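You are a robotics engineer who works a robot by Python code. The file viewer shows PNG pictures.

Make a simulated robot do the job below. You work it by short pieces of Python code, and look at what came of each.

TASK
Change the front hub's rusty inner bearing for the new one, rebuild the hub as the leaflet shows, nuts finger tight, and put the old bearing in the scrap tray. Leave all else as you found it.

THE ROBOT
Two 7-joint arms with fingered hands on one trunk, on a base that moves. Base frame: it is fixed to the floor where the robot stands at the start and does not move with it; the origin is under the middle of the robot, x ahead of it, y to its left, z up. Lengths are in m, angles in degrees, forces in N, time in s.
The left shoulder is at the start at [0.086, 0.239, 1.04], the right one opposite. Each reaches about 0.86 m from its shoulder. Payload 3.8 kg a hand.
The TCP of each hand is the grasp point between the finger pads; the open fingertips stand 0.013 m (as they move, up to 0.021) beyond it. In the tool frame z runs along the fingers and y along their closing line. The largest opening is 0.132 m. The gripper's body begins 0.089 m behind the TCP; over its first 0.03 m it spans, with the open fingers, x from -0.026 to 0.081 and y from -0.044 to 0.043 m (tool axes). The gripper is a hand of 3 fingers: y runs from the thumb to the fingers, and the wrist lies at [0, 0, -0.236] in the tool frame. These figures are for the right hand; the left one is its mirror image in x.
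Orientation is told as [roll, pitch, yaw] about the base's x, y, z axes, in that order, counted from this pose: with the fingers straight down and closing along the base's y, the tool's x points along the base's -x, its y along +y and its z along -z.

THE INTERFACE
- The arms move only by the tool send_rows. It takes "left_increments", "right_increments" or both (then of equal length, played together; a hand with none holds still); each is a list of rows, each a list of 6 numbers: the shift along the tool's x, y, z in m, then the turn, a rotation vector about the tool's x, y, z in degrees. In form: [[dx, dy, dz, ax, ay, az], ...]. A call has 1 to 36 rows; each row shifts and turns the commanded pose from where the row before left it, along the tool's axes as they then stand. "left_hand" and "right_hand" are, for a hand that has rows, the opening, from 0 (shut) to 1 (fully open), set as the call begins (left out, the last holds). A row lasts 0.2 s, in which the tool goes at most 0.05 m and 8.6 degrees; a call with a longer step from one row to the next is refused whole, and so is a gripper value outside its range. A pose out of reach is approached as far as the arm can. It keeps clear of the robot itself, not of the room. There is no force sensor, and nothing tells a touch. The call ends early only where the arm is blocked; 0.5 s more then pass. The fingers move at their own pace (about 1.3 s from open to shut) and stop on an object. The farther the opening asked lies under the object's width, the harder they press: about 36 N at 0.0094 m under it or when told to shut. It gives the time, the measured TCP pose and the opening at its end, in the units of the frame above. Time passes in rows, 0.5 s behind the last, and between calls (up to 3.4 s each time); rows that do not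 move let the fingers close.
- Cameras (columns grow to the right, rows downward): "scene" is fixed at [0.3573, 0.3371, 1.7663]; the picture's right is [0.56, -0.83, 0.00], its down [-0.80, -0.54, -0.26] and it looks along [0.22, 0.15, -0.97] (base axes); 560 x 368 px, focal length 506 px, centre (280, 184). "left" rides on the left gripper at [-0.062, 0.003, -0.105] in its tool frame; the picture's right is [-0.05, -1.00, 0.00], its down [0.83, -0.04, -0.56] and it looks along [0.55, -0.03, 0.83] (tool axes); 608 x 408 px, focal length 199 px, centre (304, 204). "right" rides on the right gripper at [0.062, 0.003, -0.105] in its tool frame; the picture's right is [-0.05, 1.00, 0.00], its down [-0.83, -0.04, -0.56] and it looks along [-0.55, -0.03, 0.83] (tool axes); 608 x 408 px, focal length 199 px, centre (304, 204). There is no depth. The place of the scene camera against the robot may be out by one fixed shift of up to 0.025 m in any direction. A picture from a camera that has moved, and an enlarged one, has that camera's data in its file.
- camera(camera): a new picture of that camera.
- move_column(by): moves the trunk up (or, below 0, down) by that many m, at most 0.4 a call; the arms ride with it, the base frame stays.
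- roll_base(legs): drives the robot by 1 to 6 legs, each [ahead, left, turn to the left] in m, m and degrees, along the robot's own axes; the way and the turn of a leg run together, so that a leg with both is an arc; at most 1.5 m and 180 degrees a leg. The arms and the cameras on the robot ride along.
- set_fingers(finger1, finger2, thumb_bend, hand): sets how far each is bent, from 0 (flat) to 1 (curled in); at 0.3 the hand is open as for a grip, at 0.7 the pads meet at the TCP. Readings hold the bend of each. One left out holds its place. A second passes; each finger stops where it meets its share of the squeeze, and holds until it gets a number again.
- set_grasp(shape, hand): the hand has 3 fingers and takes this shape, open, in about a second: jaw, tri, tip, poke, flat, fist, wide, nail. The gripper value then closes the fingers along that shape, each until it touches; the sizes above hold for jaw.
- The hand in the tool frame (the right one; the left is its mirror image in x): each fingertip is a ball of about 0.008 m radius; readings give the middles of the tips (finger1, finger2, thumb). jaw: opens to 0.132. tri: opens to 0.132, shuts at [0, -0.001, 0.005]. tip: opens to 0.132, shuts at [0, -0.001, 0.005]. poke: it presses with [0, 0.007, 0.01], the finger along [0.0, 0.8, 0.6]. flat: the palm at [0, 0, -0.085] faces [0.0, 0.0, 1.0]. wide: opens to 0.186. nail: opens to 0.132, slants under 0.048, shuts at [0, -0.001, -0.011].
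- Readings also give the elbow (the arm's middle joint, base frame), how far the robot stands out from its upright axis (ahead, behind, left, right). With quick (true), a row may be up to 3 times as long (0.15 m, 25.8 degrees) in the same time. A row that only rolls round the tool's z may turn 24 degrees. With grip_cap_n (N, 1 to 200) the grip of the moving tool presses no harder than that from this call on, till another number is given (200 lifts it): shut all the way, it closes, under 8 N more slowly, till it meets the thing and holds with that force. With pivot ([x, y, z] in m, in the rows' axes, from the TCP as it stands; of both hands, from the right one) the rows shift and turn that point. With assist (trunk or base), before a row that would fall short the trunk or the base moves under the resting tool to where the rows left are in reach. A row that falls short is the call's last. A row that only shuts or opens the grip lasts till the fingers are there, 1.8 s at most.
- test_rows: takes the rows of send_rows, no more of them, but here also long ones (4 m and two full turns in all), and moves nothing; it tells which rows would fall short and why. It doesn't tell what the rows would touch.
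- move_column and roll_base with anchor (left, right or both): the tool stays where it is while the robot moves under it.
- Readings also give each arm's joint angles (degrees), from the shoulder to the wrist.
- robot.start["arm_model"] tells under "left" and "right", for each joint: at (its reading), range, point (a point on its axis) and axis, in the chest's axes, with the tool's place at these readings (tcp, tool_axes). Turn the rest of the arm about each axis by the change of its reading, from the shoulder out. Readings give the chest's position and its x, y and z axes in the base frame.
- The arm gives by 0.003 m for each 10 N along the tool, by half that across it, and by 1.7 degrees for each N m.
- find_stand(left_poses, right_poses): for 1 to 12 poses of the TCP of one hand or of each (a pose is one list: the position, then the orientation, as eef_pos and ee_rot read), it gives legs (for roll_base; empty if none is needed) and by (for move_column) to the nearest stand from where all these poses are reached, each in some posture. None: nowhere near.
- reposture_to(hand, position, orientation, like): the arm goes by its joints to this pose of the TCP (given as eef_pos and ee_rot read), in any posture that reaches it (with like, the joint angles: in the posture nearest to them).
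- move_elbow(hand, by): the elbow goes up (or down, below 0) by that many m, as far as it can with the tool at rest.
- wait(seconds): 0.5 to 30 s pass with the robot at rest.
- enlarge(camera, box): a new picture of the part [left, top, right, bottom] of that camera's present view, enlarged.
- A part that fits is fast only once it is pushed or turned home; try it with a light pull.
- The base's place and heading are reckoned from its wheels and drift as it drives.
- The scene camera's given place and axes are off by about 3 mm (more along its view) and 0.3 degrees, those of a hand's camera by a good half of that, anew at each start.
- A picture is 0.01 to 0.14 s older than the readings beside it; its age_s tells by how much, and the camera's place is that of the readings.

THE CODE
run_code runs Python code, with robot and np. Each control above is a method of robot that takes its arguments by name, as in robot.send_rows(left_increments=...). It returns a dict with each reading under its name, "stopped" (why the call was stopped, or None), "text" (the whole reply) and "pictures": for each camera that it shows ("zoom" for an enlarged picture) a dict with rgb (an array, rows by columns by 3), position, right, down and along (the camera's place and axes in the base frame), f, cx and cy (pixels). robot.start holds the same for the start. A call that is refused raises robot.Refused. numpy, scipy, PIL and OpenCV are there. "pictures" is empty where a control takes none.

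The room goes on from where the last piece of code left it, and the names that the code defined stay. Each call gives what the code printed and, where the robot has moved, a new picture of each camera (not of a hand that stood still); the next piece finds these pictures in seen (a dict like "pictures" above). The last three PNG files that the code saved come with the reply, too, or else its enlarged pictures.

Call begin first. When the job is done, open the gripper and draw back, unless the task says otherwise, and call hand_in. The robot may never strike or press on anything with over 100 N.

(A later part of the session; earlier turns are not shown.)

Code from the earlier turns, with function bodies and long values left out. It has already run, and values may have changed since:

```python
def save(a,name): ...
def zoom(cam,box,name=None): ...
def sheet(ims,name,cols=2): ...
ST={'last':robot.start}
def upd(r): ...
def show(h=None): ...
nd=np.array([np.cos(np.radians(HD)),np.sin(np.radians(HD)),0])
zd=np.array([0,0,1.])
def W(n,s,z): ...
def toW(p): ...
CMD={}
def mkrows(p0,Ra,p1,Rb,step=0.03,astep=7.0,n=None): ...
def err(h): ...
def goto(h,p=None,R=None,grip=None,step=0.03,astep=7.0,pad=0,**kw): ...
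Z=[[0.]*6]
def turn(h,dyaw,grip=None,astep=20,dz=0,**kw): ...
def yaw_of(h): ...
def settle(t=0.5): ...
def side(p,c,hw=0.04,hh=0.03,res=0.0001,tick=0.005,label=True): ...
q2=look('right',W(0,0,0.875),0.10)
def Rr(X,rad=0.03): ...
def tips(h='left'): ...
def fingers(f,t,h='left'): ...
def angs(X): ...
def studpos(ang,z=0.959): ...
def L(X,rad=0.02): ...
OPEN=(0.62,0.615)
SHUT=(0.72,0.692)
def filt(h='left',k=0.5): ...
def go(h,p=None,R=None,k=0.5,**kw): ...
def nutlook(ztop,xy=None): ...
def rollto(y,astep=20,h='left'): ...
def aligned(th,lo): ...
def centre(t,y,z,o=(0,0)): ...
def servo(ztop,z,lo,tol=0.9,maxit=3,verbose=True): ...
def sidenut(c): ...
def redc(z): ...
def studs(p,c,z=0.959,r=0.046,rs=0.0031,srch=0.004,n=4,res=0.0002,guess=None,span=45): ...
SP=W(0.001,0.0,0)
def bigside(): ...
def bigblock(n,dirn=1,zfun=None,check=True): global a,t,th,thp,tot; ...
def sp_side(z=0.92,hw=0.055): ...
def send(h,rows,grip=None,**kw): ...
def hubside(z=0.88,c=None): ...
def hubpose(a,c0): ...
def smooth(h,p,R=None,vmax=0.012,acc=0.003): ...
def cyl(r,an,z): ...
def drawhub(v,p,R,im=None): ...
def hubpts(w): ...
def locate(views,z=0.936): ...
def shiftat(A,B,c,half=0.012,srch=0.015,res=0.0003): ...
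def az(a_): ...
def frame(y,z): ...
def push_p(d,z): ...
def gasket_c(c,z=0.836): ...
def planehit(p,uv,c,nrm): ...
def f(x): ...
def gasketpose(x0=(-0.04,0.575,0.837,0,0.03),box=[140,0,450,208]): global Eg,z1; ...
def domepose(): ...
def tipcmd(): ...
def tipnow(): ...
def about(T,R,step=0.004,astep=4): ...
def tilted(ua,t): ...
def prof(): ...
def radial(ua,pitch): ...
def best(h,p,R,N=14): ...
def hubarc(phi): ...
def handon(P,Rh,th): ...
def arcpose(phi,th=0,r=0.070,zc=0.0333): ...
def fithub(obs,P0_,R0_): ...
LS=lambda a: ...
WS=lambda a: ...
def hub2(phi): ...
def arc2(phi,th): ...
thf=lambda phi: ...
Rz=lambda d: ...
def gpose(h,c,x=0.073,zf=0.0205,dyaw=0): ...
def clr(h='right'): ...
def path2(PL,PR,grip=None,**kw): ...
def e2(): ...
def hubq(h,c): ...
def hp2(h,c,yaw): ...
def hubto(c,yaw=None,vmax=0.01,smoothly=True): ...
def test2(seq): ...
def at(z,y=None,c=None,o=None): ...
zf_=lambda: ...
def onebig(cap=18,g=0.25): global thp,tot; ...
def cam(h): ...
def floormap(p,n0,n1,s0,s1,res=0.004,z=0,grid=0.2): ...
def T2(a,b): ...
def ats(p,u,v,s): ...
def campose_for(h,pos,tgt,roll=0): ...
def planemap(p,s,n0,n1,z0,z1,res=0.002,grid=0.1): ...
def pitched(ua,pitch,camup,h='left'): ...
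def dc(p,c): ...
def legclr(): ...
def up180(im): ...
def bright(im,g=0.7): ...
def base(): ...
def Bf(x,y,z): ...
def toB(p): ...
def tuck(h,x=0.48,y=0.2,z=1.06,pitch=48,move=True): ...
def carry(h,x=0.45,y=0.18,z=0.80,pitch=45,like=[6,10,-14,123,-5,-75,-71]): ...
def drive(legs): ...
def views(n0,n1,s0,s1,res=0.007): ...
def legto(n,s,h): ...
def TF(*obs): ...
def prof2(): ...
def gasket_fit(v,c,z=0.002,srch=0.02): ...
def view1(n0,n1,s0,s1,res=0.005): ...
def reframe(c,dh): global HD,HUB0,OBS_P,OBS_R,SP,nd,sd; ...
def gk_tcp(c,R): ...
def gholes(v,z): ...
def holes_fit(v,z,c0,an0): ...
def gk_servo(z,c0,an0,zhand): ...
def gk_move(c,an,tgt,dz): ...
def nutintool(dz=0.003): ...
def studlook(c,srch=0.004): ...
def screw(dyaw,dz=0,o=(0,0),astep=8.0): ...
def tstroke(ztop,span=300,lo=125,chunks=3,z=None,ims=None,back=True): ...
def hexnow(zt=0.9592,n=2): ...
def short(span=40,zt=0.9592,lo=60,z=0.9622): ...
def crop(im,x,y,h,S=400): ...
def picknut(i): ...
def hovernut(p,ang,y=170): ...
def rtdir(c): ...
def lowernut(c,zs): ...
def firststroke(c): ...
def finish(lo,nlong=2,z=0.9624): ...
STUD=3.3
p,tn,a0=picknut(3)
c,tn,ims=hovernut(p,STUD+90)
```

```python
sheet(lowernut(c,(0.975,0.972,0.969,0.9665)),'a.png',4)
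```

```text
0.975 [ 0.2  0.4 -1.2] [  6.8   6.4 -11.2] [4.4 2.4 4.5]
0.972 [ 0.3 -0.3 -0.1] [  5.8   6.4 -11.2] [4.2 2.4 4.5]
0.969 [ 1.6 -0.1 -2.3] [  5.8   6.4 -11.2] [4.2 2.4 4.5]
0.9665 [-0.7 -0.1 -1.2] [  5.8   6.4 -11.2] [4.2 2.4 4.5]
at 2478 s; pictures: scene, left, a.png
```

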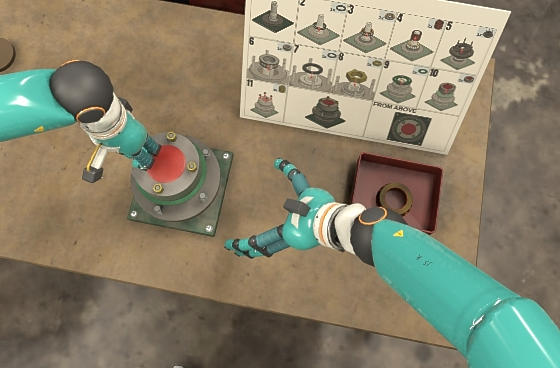

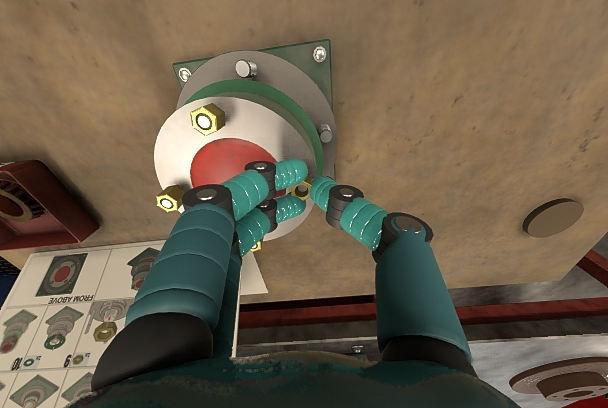

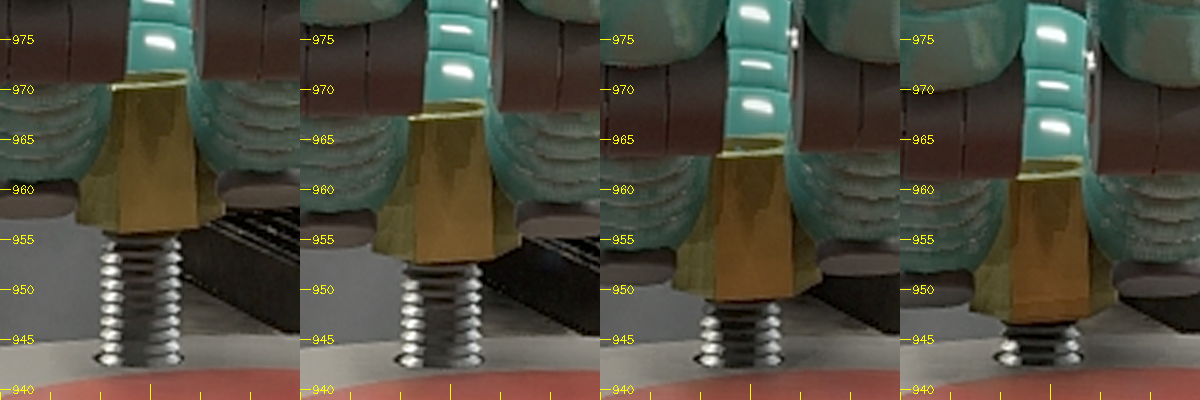

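```python
fingers(0.67,0.655); fingers(*OPEN); filt(k=0.3)
X,d,ims=firststroke(c); zt=0.9618
for k in range(3):
    X,th,d=tstroke(zt,span=195,lo=52,chunks=2,ims=ims,z=max(0.9624,zt+0.0018)); zt-=0.00125*d/360
fingers(*OPEN); rollto(80,23.9); filt(k=0.3); X,t,th,sc,im,a=nutlook(zt); print(t,th,sc,angs(X),zt)
ims.append(sidenut(X*[1,1,0]+[0,0,0.959])); ims.append(a['rgb'][54:354,154:454]); sheet(ims,'a.png',5)
```

```text
t [-0.1  0.7  3.1] th 20.0 sc 3.0 (90.67, 46.41) yaw 170 -> 170
   t [-0.2  0.8  1.8] th 20.0 sc 3.1 (89.79, 46.52) yaw 170 -> 170
   t [ 0.8 -0.7  3.3] th 18.0 sc 2.9 (88.89, 46.4) yaw 170 -> 170
[  6.5   6.7 -11.3]
70 [ 0.6 -1.   1.7] [  5.    4.8 -11.3]
-30 [ 0.4 -0.   1.3] [  6.7   4.4 -14.1]
-130 [-1.6 -0.5 -0.4] [  6.7   4.6 -12.7]
   t [0.9 1.7 3.5] th 24.0 sc 3.4 (91.06, 46.63) yaw 82 -> 54
   t [-1.6 -1.6  2.1] th 24.0 sc 3.6 (89.33, 47.17) yaw 54 -> 54
   t [-0.4 -0.2  1.5] th 24.0 sc 3.4 (88.47, 46.4) yaw 54 -> 54
  yaw -43 [  6.7   5.4 -12. ] [-0.1 -0.4  0.1]
  yaw -141 [  6.7   5.4 -13.4] [0.  0.6 0.4]
   t [ 0.6 -0.4  2.4] th 14.0 sc 3.5 (89.24, 46.44) yaw 82 -> 104
   t [0.5 0.8 2.1] th 14.0 sc 3.9 (89.72, 46.54) yaw 104 -> 104
   t [0.6 0.3 2.2] th 14.0 sc 3.8 (89.69, 46.52) yaw 104 -> 104
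  yaw 7 [  2.8   4.1 -11.6] [1.  1.4 0. ]
  yaw -91 [  1.9   4.8 -11.6] [ 0.1 -0.2  0.5]
   t [-0.3  0.8  2.7] th 2.0 sc 3.6 (89.28, 47.77) yaw 82 -> 92
   t [ 0.5 -0.9  2.9] th 2.0 sc 3.4 (88.92, 46.73) yaw 92 -> 92
   t [-0.3 -0.1  2.8] th 2.0 sc 3.6 (89.07, 47.5) yaw 92 -> 92
  yaw -6 [  3.9   5.3 -11.7] [ 0.5 -1.2  0.1]
  yaw -103 [  3.9   6.6 -13. ] [0.  0.9 1.2]
[-1.1457 -1.0907  2.8616] 20.0 3.355376720428467 (88.14, 47.14) 0.959768749882976
at 2524 s; pictures: scene, left, a.png
```

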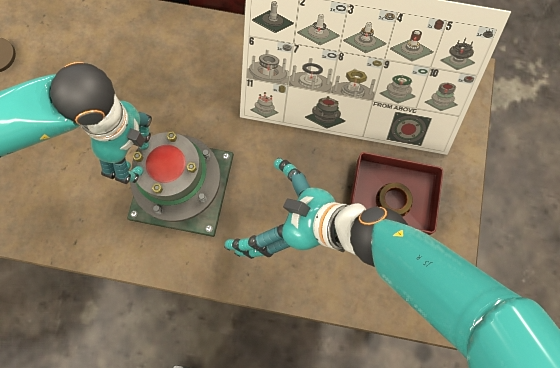

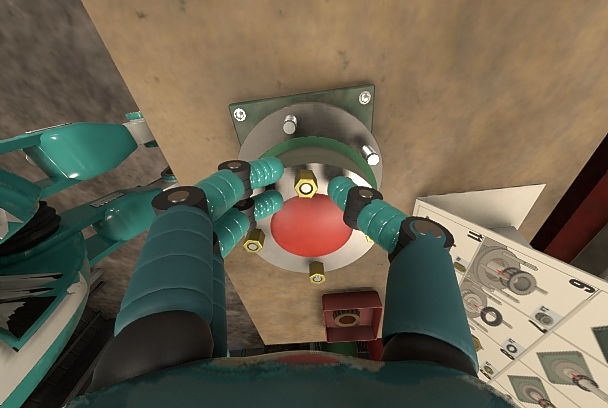

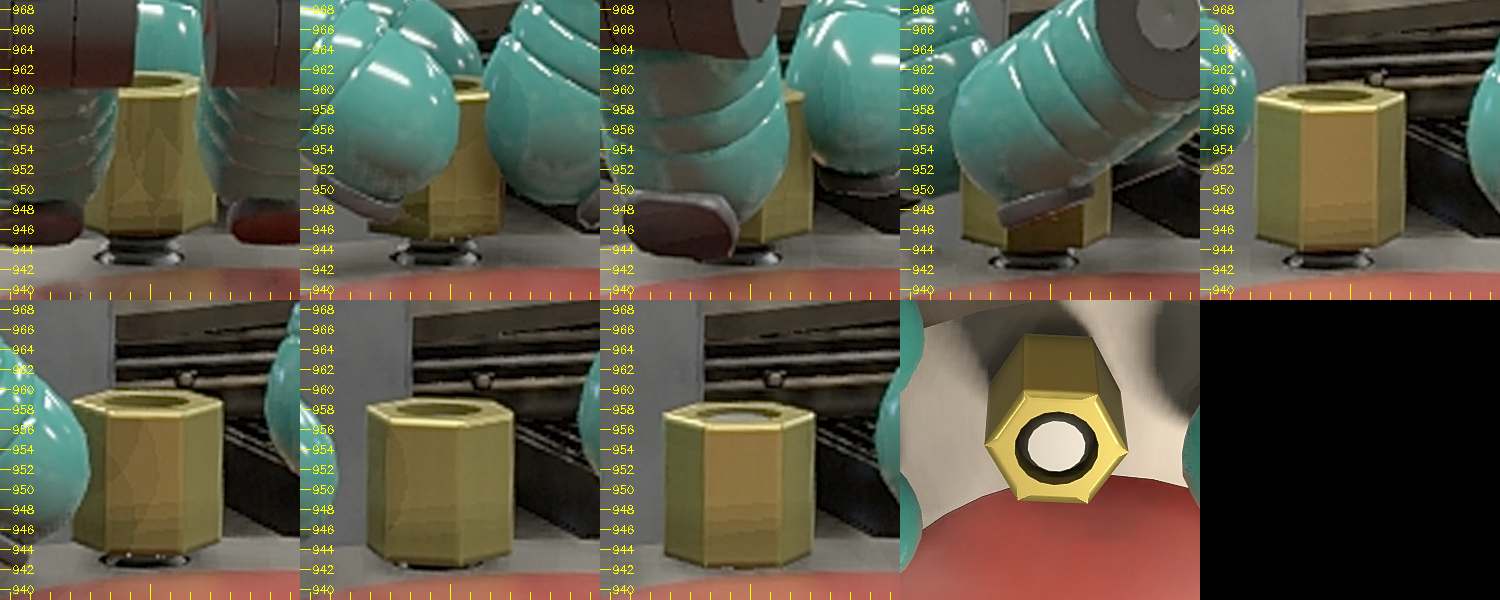

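```python
X,ims=finish(50,nlong=2); sheet(ims,'a.png',2)
```

```text
hex 18.0 -> 46.0 turned 32.0 hub -0.4 [  7.5   7.2 -11.8] [  5.1   2.8 -11.1] [ 1.3 -0.6 -1.3] sc 4.0
hex 44.0 -> 12.0 turned 32.0 hub -0.0 [  5.7   7.4 -12. ] [  4.    2.9 -11.6] [ 0.2  0.8 -0.6] sc 3.9
hex 12.0 -> 38.0 turned 34.0 hub 0.1 [  6.6   7.9 -12.4] [  5.4   6.  -12.4] [ 0.9 -0.4 -0.2] sc 3.4
hex 38.0 -> 22.0 turned 16.0 hub -0.2 [  7.7   6.8 -12.1] [-2.2  0.8 -8.9] [ 1.1 -2.1  1.2] sc 2.0
Traceback (most recent call last):
  File "code292", line 1, in <module>
    X,ims=finish(50,nlong=2); sheet(ims,'a.png',2)
          ~~~~~~^^^^^^^^^^^^
  File "code283", line 8, in finish
    d,X,a=short(40,0.9592,lo,z)
          ~~~~~^^^^^^^^^^^^^^^^
  File "code272", line 4, in short
    X,th,a=servo(zt,z,lo,tol=0.8,maxit=3,verbose=False); y0=yaw_of('left'); h0=angs(X)[0]
           ~~~~~^^^^^^^^^^^^^^^^^^^^^^^^^^^^^^^^^^^^^^^
  File "code31", line 10, in servo
    if sc<2.0: raise RuntimeError('no nut seen')
               ^^^^^^^^^^^^^^^^^^^^^^^^^^^^^^^^^
RuntimeError: no nut seen
at 2558 s; pictures: scene, left, 2859_zoom.png, 2863_zoom.png, 2864_zoom.png
```

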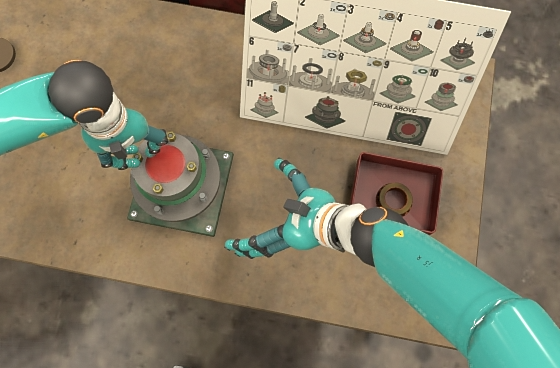

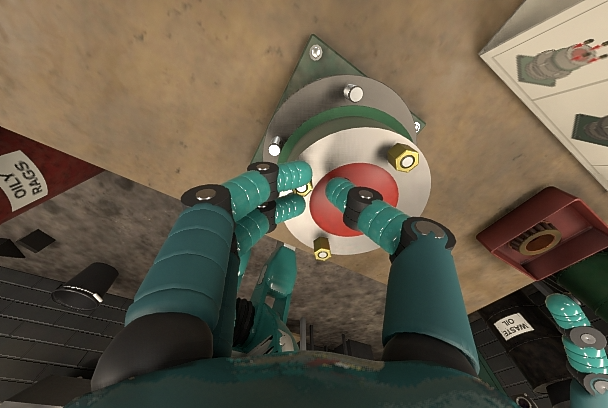

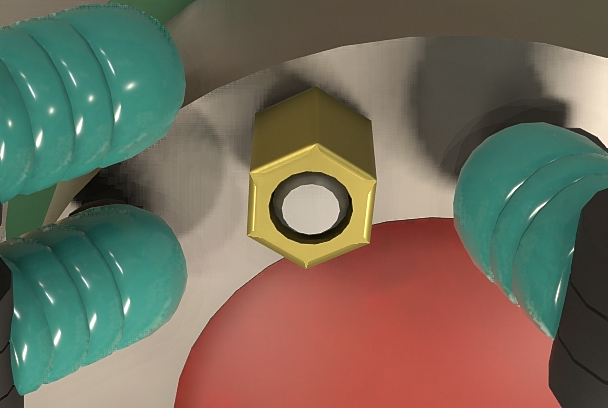

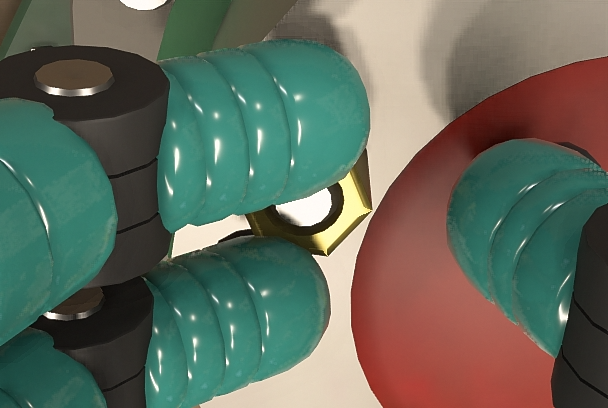

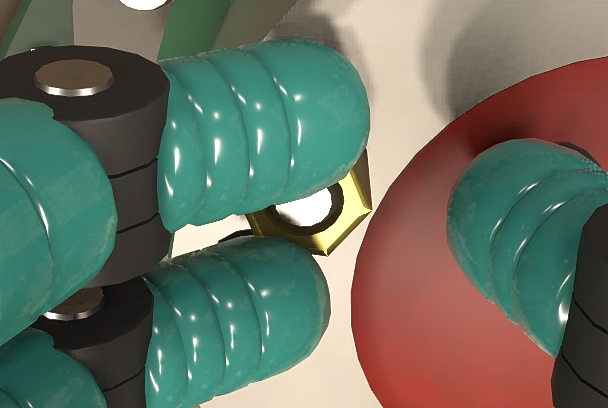

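```python
print(tips().ravel(),err('left'))
fingers(*OPEN); print(tips().ravel())
if tips()[0,1]<15: fingers(0.6,0.61); print(tips().ravel())
settle(); print(err('left'))
X,t,th,sc,im,a=nutlook(0.959); print(t,th,sc,angs(X)); sheet([a['rgb'],sidenut(X)],'a.png')
```

```text
[-12.    4.1   0.2  12.3   6.2   2.7  -0.3 -21.8   3.4] (array([ 1.4656, -1.209 ,  3.4   ]), array([-0.3555, -0.4699, -0.1757]))
[-12.6  20.7   4.8  12.   21.5   3.5  -0.5 -24.3   3.8]
(array([-0.0344,  1.691 , -0.5   ]), array([-0.3887, -0.0473, -0.075 ]))
[ 0.211  -0.4286  2.8527] 22.0 3.752419948577881 (89.41, 47.02)
at 2559 s; pictures: scene, left, a.png
```

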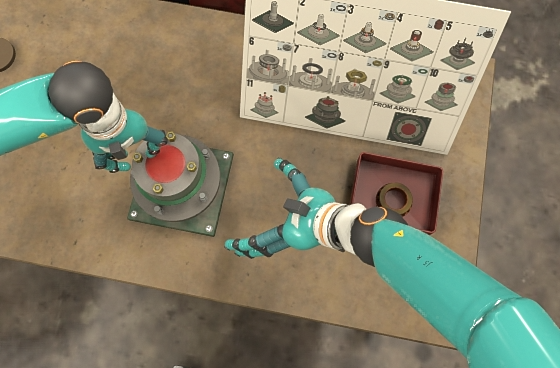

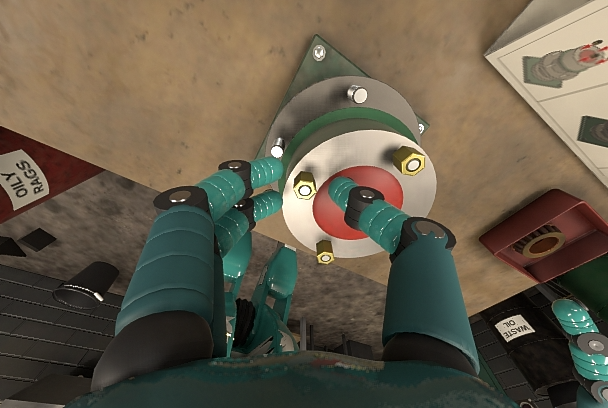

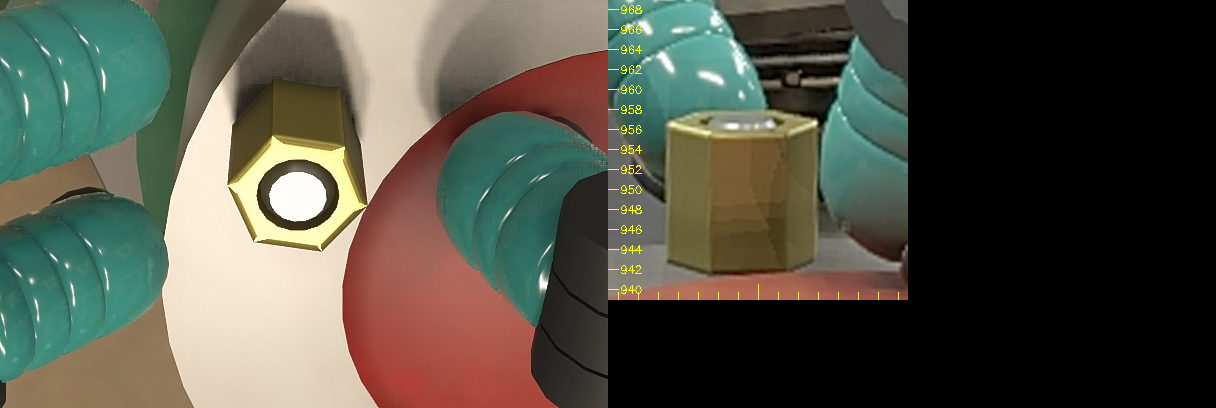

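```python
def opn():
    for k in range(3):
        fingers(*OPEN)
        if min(tips()[:2,1])>16 and tips()[2,1]<-18: return
    raise RuntimeError('not open')
def short(span=40,zt=0.9592,lo=60,z=0.9622):
    X,th,a=servo(zt,z,lo,tol=0.8,maxit=3,verbose=False); y0=yaw_of('left'); h0=angs(X)[0]
    fingers(*SHUT); t1=tips()[:,1]; turn('left',-span,astep=8); t2=tips()[:,1]; e=err('left')[0]
    opn(); X2,t,th2,sc,a=hexnow(zt); dh=angs(X2)[0]-h0
    d=(th-th2+10)%60-10
    print('hex',th,'->',th2,'turned',d,'hub',round(dh,1),t1,t2,e.round(1),'sc',round(sc,1)); return d,X2,a
X,ims=finish(50,nlong=0); sheet(ims,'a.png',2)
```

```text
hex 22.0 -> 20.0 turned 2.0 hub 0.1 [  7.    6.7 -11.8] [ 3.7 -1.1 -9.3] [-0.6 -0.6  0.6] sc 3.9
hex 20.0 -> 14.0 turned 6.0 hub -0.4 [  4.1   4.2 -11.8] [  1.8   4.2 -11. ] [ 0.8 -2.5  2.4] sc 3.9
hex 14.0 -> 10.0 turned 4.0 hub 0.2 [  5.2   5.1 -11.6] [  7.7   4.5 -11.6] [ 1.8 -0.5  0.2] sc 3.3
10.0 (89.78, 47.34)
at 2585 s; pictures: scene, left, a.png
```

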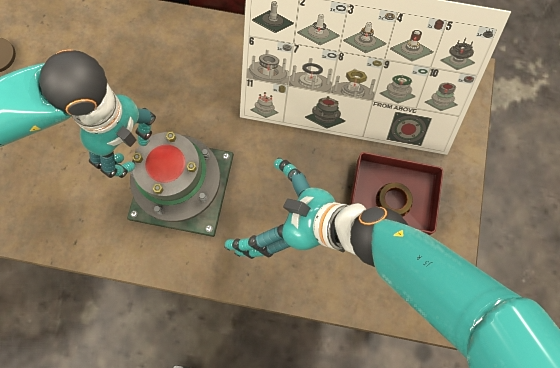

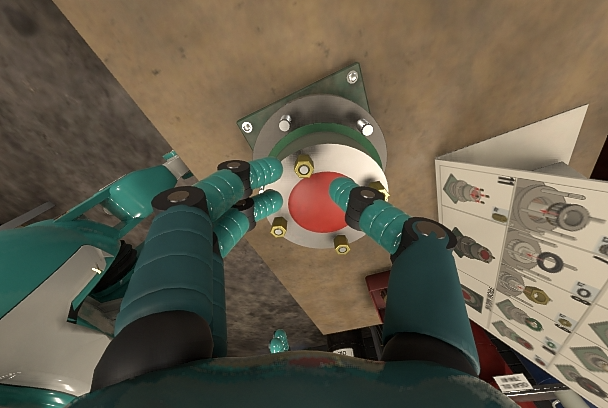

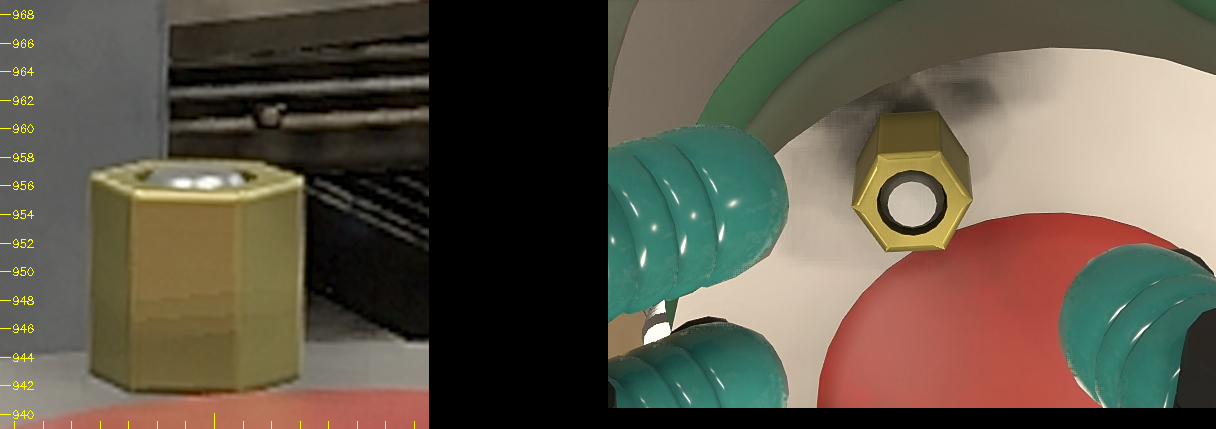

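```python
STUD=-0.3
send('left',Z,grip_cap_n=22); ims=[]
for ang,lo in ((STUD+180,-15),(STUD,-35),(STUD-90,82)):
    c=studpos(ang); go('left',[*CMD['left'][0][:2],0.995],step=0.01,k=0.3); go('left',c+[0,0,0.036],step=0.03,k=0.3); rollto(lo+30,23.9); filt(k=0.3)
    go('left',c+[0,0,0.022],step=0.01,k=0.3); X,t,th,sc,im,a=nutlook(0.959,c); print(ang,t,th,sc,angs(X))
    if sc<2.5: raise RuntimeError('no nut')
    centre(t,aligned(th,lo),0.979); go('left',[*CMD['left'][0][:2],0.9626],step=0.006,k=0.3)
    for k in range(3):
        d,X,a=short(36,lo=lo,z=0.9624)
        if d<5: break
    go('left',[*CMD['left'][0][:2],0.99],step=0.008,k=0.3)
    ims.append(side(Rr(X),X-[0,0,0.005],0.015,0.015,0.00007,0.002))
sheet(ims,'a.png',3)
```

```text
179.7 [-1.2252 -0.9086 22.5793] 14.0 3.7355196475982666 (-179.54, 45.0)
hex 14.0 -> 6.0 turned 8.0 hub 0.3 [  4.6   5.4 -11.2] [  7.6   4.2 -13.7] [ 1.8 -2.1 -0.7] sc 3.5
hex 6.0 -> 6.0 turned 0.0 hub -0.4 [  5.1   5.  -12.1] [  8.1   3.1 -12.9] [ 1.3 -0.2  0.4] sc 3.4
-0.3 [-0.39    2.7739 21.9912] 18.0 3.793555974960327 (3.01, 46.86)
hex 18.0 -> 14.0 turned 4.0 hub 0.1 [  5.8   5.5 -11.9] [ -0.8   5.5 -11.5] [ 0.7 -0.6 -0.3] sc 3.3
-90.3 [ 1.5295 -2.1995 22.9178] 6.0 3.70442271232605 (-86.43, 45.89)
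hex 6.0 -> 4.0 turned 2.0 hub -0.5 [  4.5   4.  -13.2] [ -2.    4.  -12.2] [ 0.7 -0.4  1.2] sc 3.0
at 2628 s; pictures: scene, left, a.png
```

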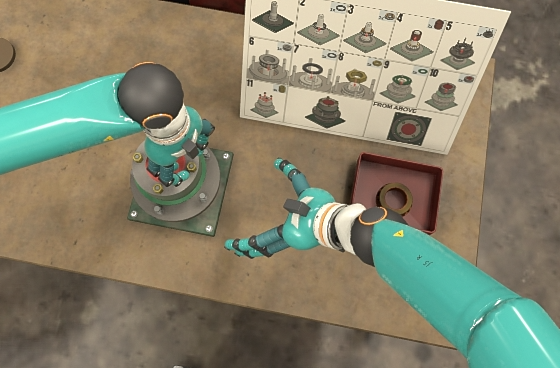

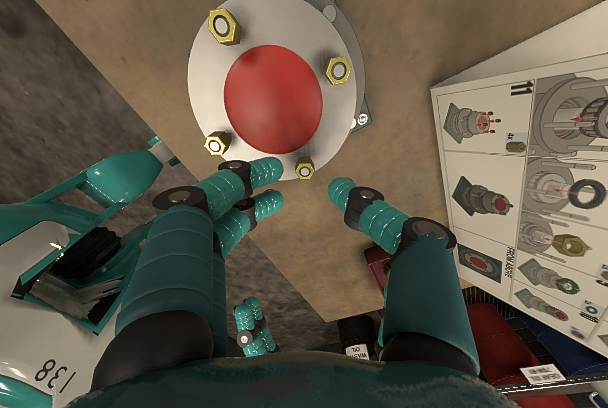

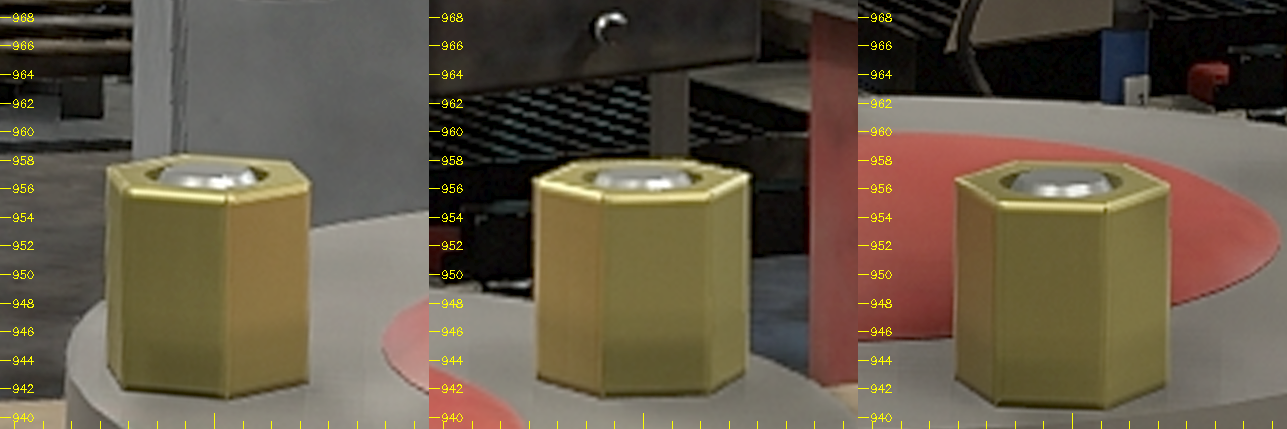

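```python
go('left',[*CMD['left'][0][:2],1.02],step=0.012,k=0.3)
upd(robot.set_grasp(shape='jaw',hand='left')); filt(); send('left',Z,1.0)
go('left',SP+zd*1.02,k=0.3); rollto(46.5,15); filt(k=0.3); settle(); filt(k=0.3)
v=L(SP+zd*0.959,0.07); cc,an,sc=studs(v,SP,guess=1.5,span=10); print(toW(cc)-toW(SP),an,sc)
Y1=an+45; go('left',*at(0.98,Y1,c=cc*[1,1,0]),step=0.015,k=0.3); goto('left',[*CMD['left'][0][:2],0.938],step=0.008); print(err('left')[0],ST['last']['left_grip_width'])
b=Rr(SP+zd*0.93,0.07); sheet([v['rgb'],b['rgb'][::-1,::-1]],'a.png')
```

```text
[-0.      0.0006  0.959 ] 1.0 0.8431472182273865
[-0.499  -0.5296  0.9   ] 0.1317
at 2635 s; pictures: scene, left, a.png
```

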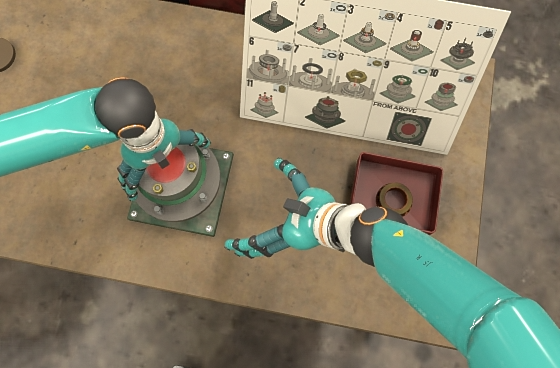

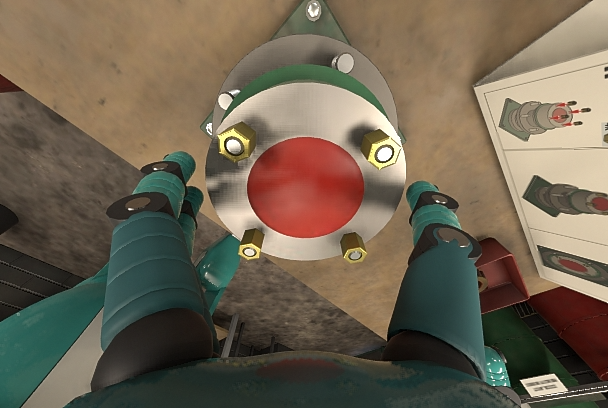

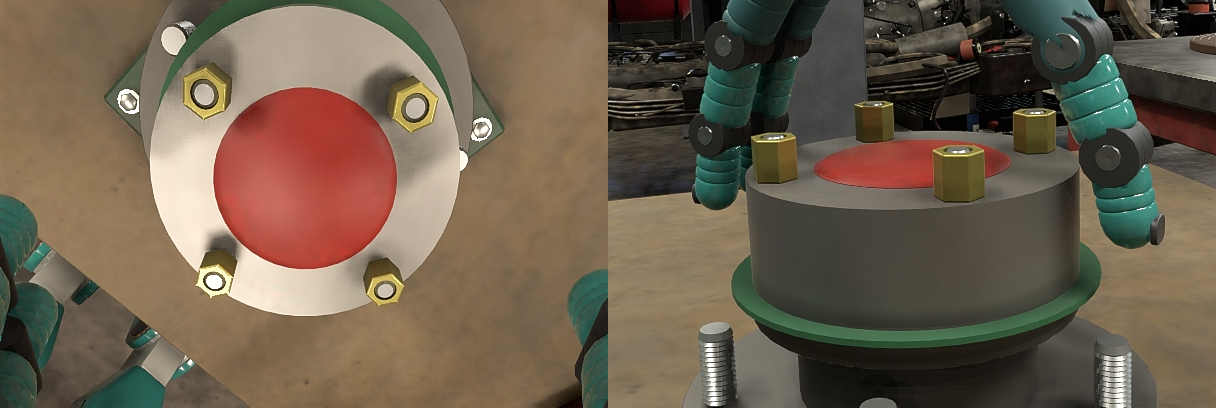

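```python
send('left',Z*6,0.70,grip_cap_n=15); settle(); print(ST['last']['left_grip_width'],err('left')[0])
turn('left',-46,astep=4); print(err('left'))
send('left',Z*4,0.88); send('left',Z*3,1.0); filt()
go('left',[*CMD['left'][0][:2],1.03],step=0.012,k=0.3)
v=L(SP+zd*0.959,0.09); cc,an,sc=studs(v,SP,guess=45,span=20); print(toW(cc)-toW(SP),an,sc)
b=Rr(SP+zd*0.89,0.1); sheet([v['rgb'],b['rgb'][::-1,::-1],q2['rgb'][::-1,::-1]],'a.png',3)
```

```text
0.0966 [-1.899  -3.3296  0.8   ]
(array([-2.399 , -1.8296,  0.1   ]), array([0.2229, 0.3671, 0.6665]))
[0.001  0.0012 0.959 ] 51.5 0.6961079835891724
at 2646 s; pictures: scene, left, a.png
```

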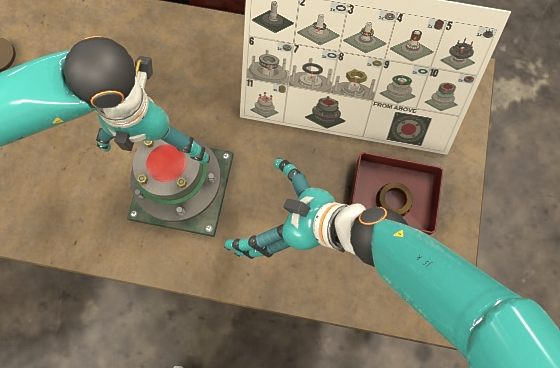

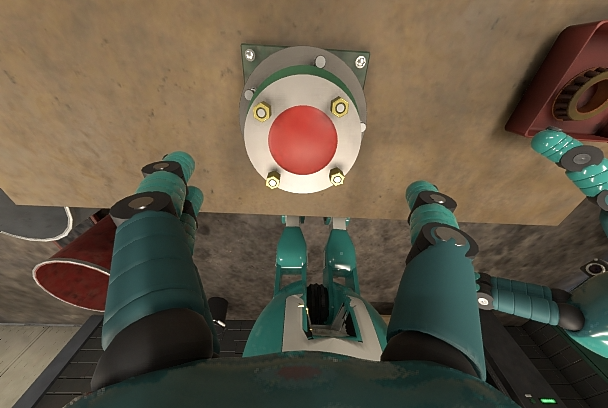

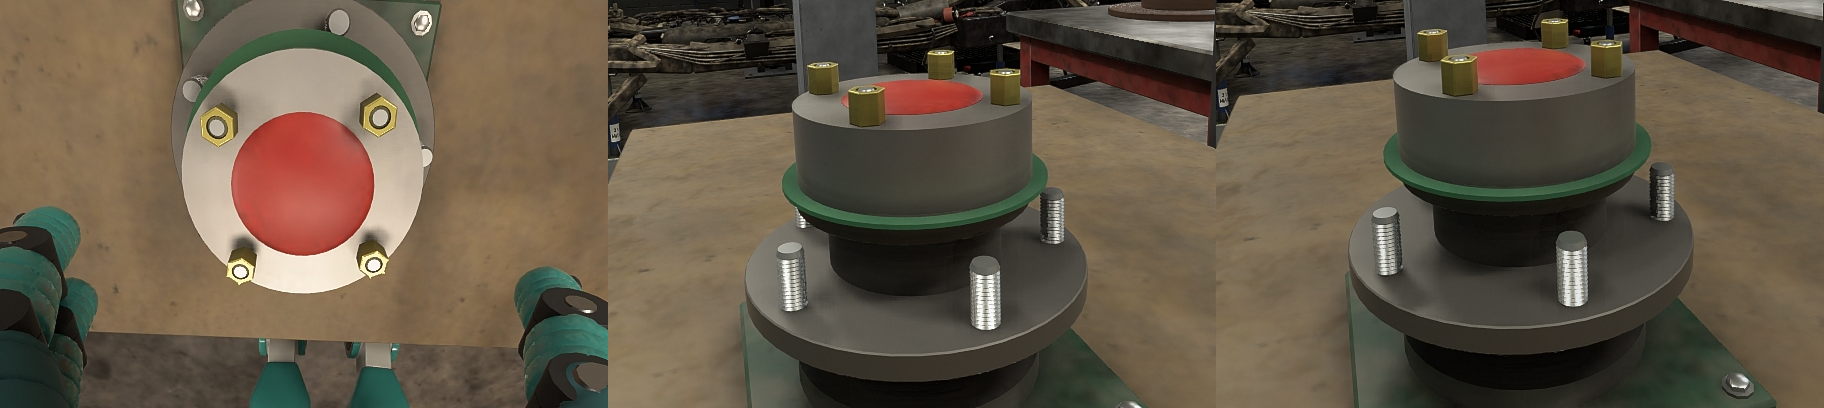

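```python
go('left',[*CMD['left'][0][:2],1.12],step=0.025,k=0.3)
go('left',W(-0.17,0.22,1.12),step=0.03,k=0.3)
filt('right',0.8)
pr=CMD['right'][0]; go('right',pr+[0,0,0.12],step=0.025); 
tgt=W(-0.2,-0.28,1.12); rows=mkrows(*CMD['right'],tgt,CMD['right'][1],0.03,7)
print(robot.test_rows(right_increments=rows)['text'][:400]); show()
```

```text
every row is in reach
right fingertips at the last pose, as now bent (base frame): [[0.189, 0.385, 1.107], [0.188, 0.402, 1.124], [0.338, 0.41, 1.116]]
left [0.1109, 0.8775, 1.1212] [-0.1, 0.1, 21.4] w 0.132 j [96.8, 92.9, -61.5, 120.2, -64.7, 100.0, -35.7] el [-0.1478, 1.0117, 1.2941]
right [0.365, 0.5571, 1.1057] [0.0, -46.3, 96.4] w 0.1309 j [145.8, 62.4, -145.1, 108.2, 13.2, 31.6, 2.8] el [0.2241, 0.1852, 1.4227]
at 2651 s; pictures: scene, right, left
```

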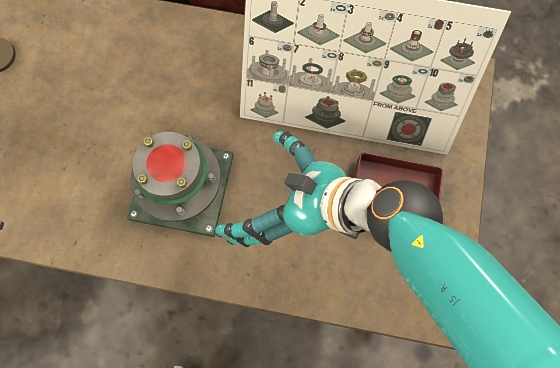

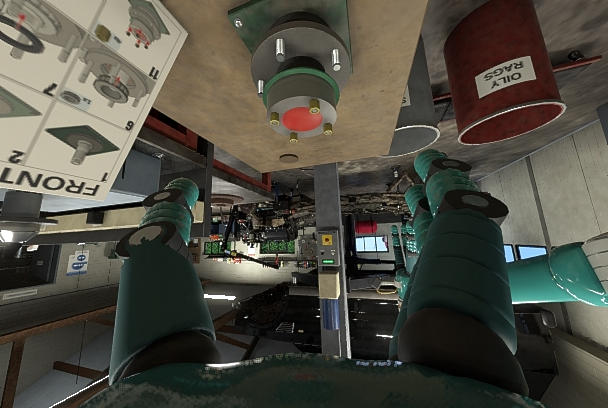

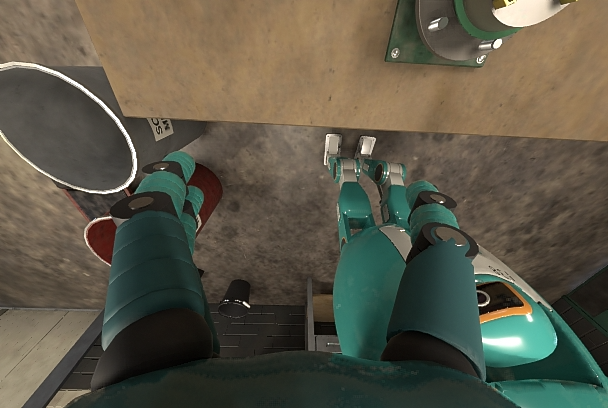

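```python
go('right',tgt,step=0.025); show('right')
s=cam('scene'); sheet([robot.start['pictures']['scene']['rgb'],s['rgb']],'a.png')
z=zoom('scene',[330,140,470,245]); z2=zoom('scene',[100,115,270,240]); sheet([z['rgb'],z2['rgb']],'b.png')
```

```text
right [0.263, 0.3964, 1.119] [-0.1, -46.3, 96.4] w 0.1309 j [163.9, 114.6, -146.3, 132.9, -46.5, 52.6, 46.8] el [0.1223, -0.0257, 1.2776]
at 2653 s; pictures: scene, right, a.png, b.png
```

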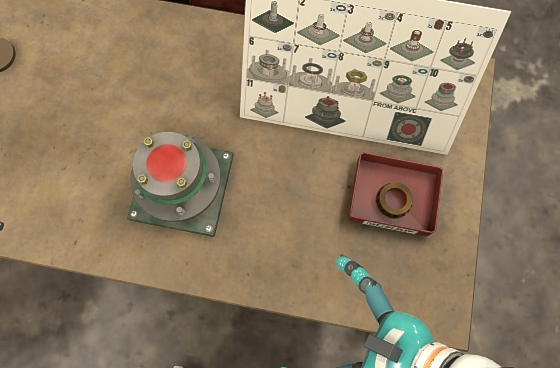

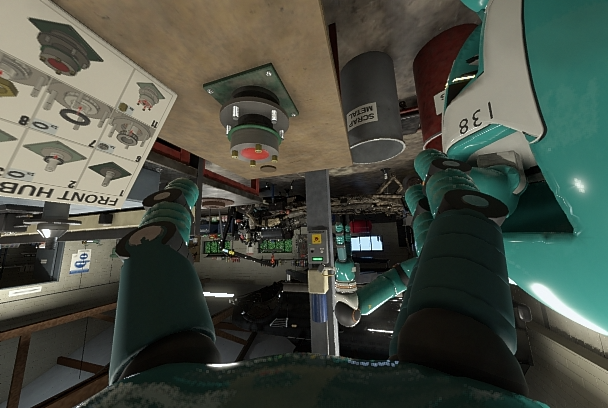

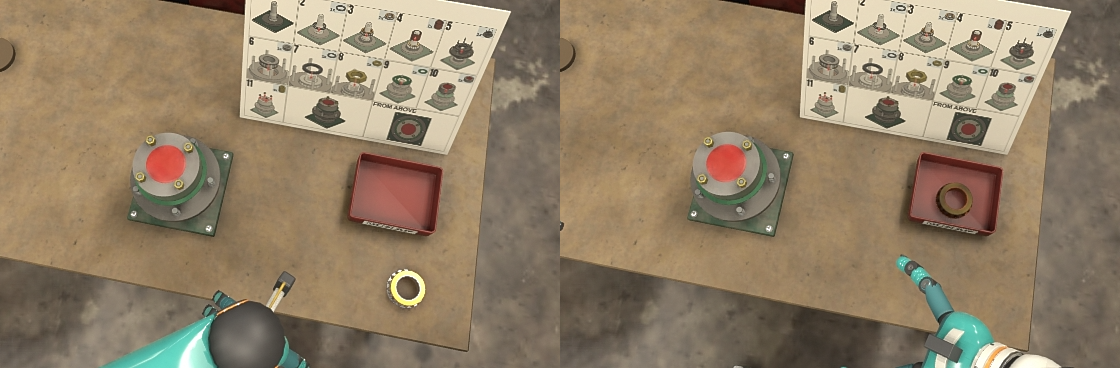

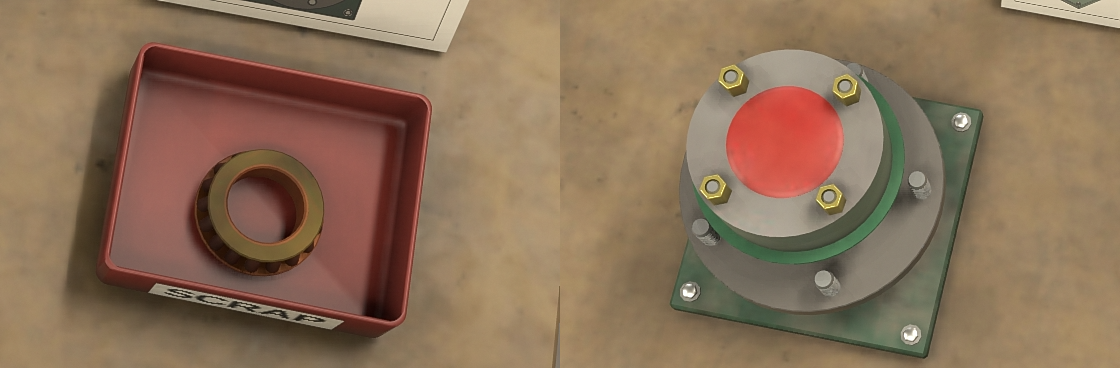

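Request:
hand_in()

```text
Handed in.
```

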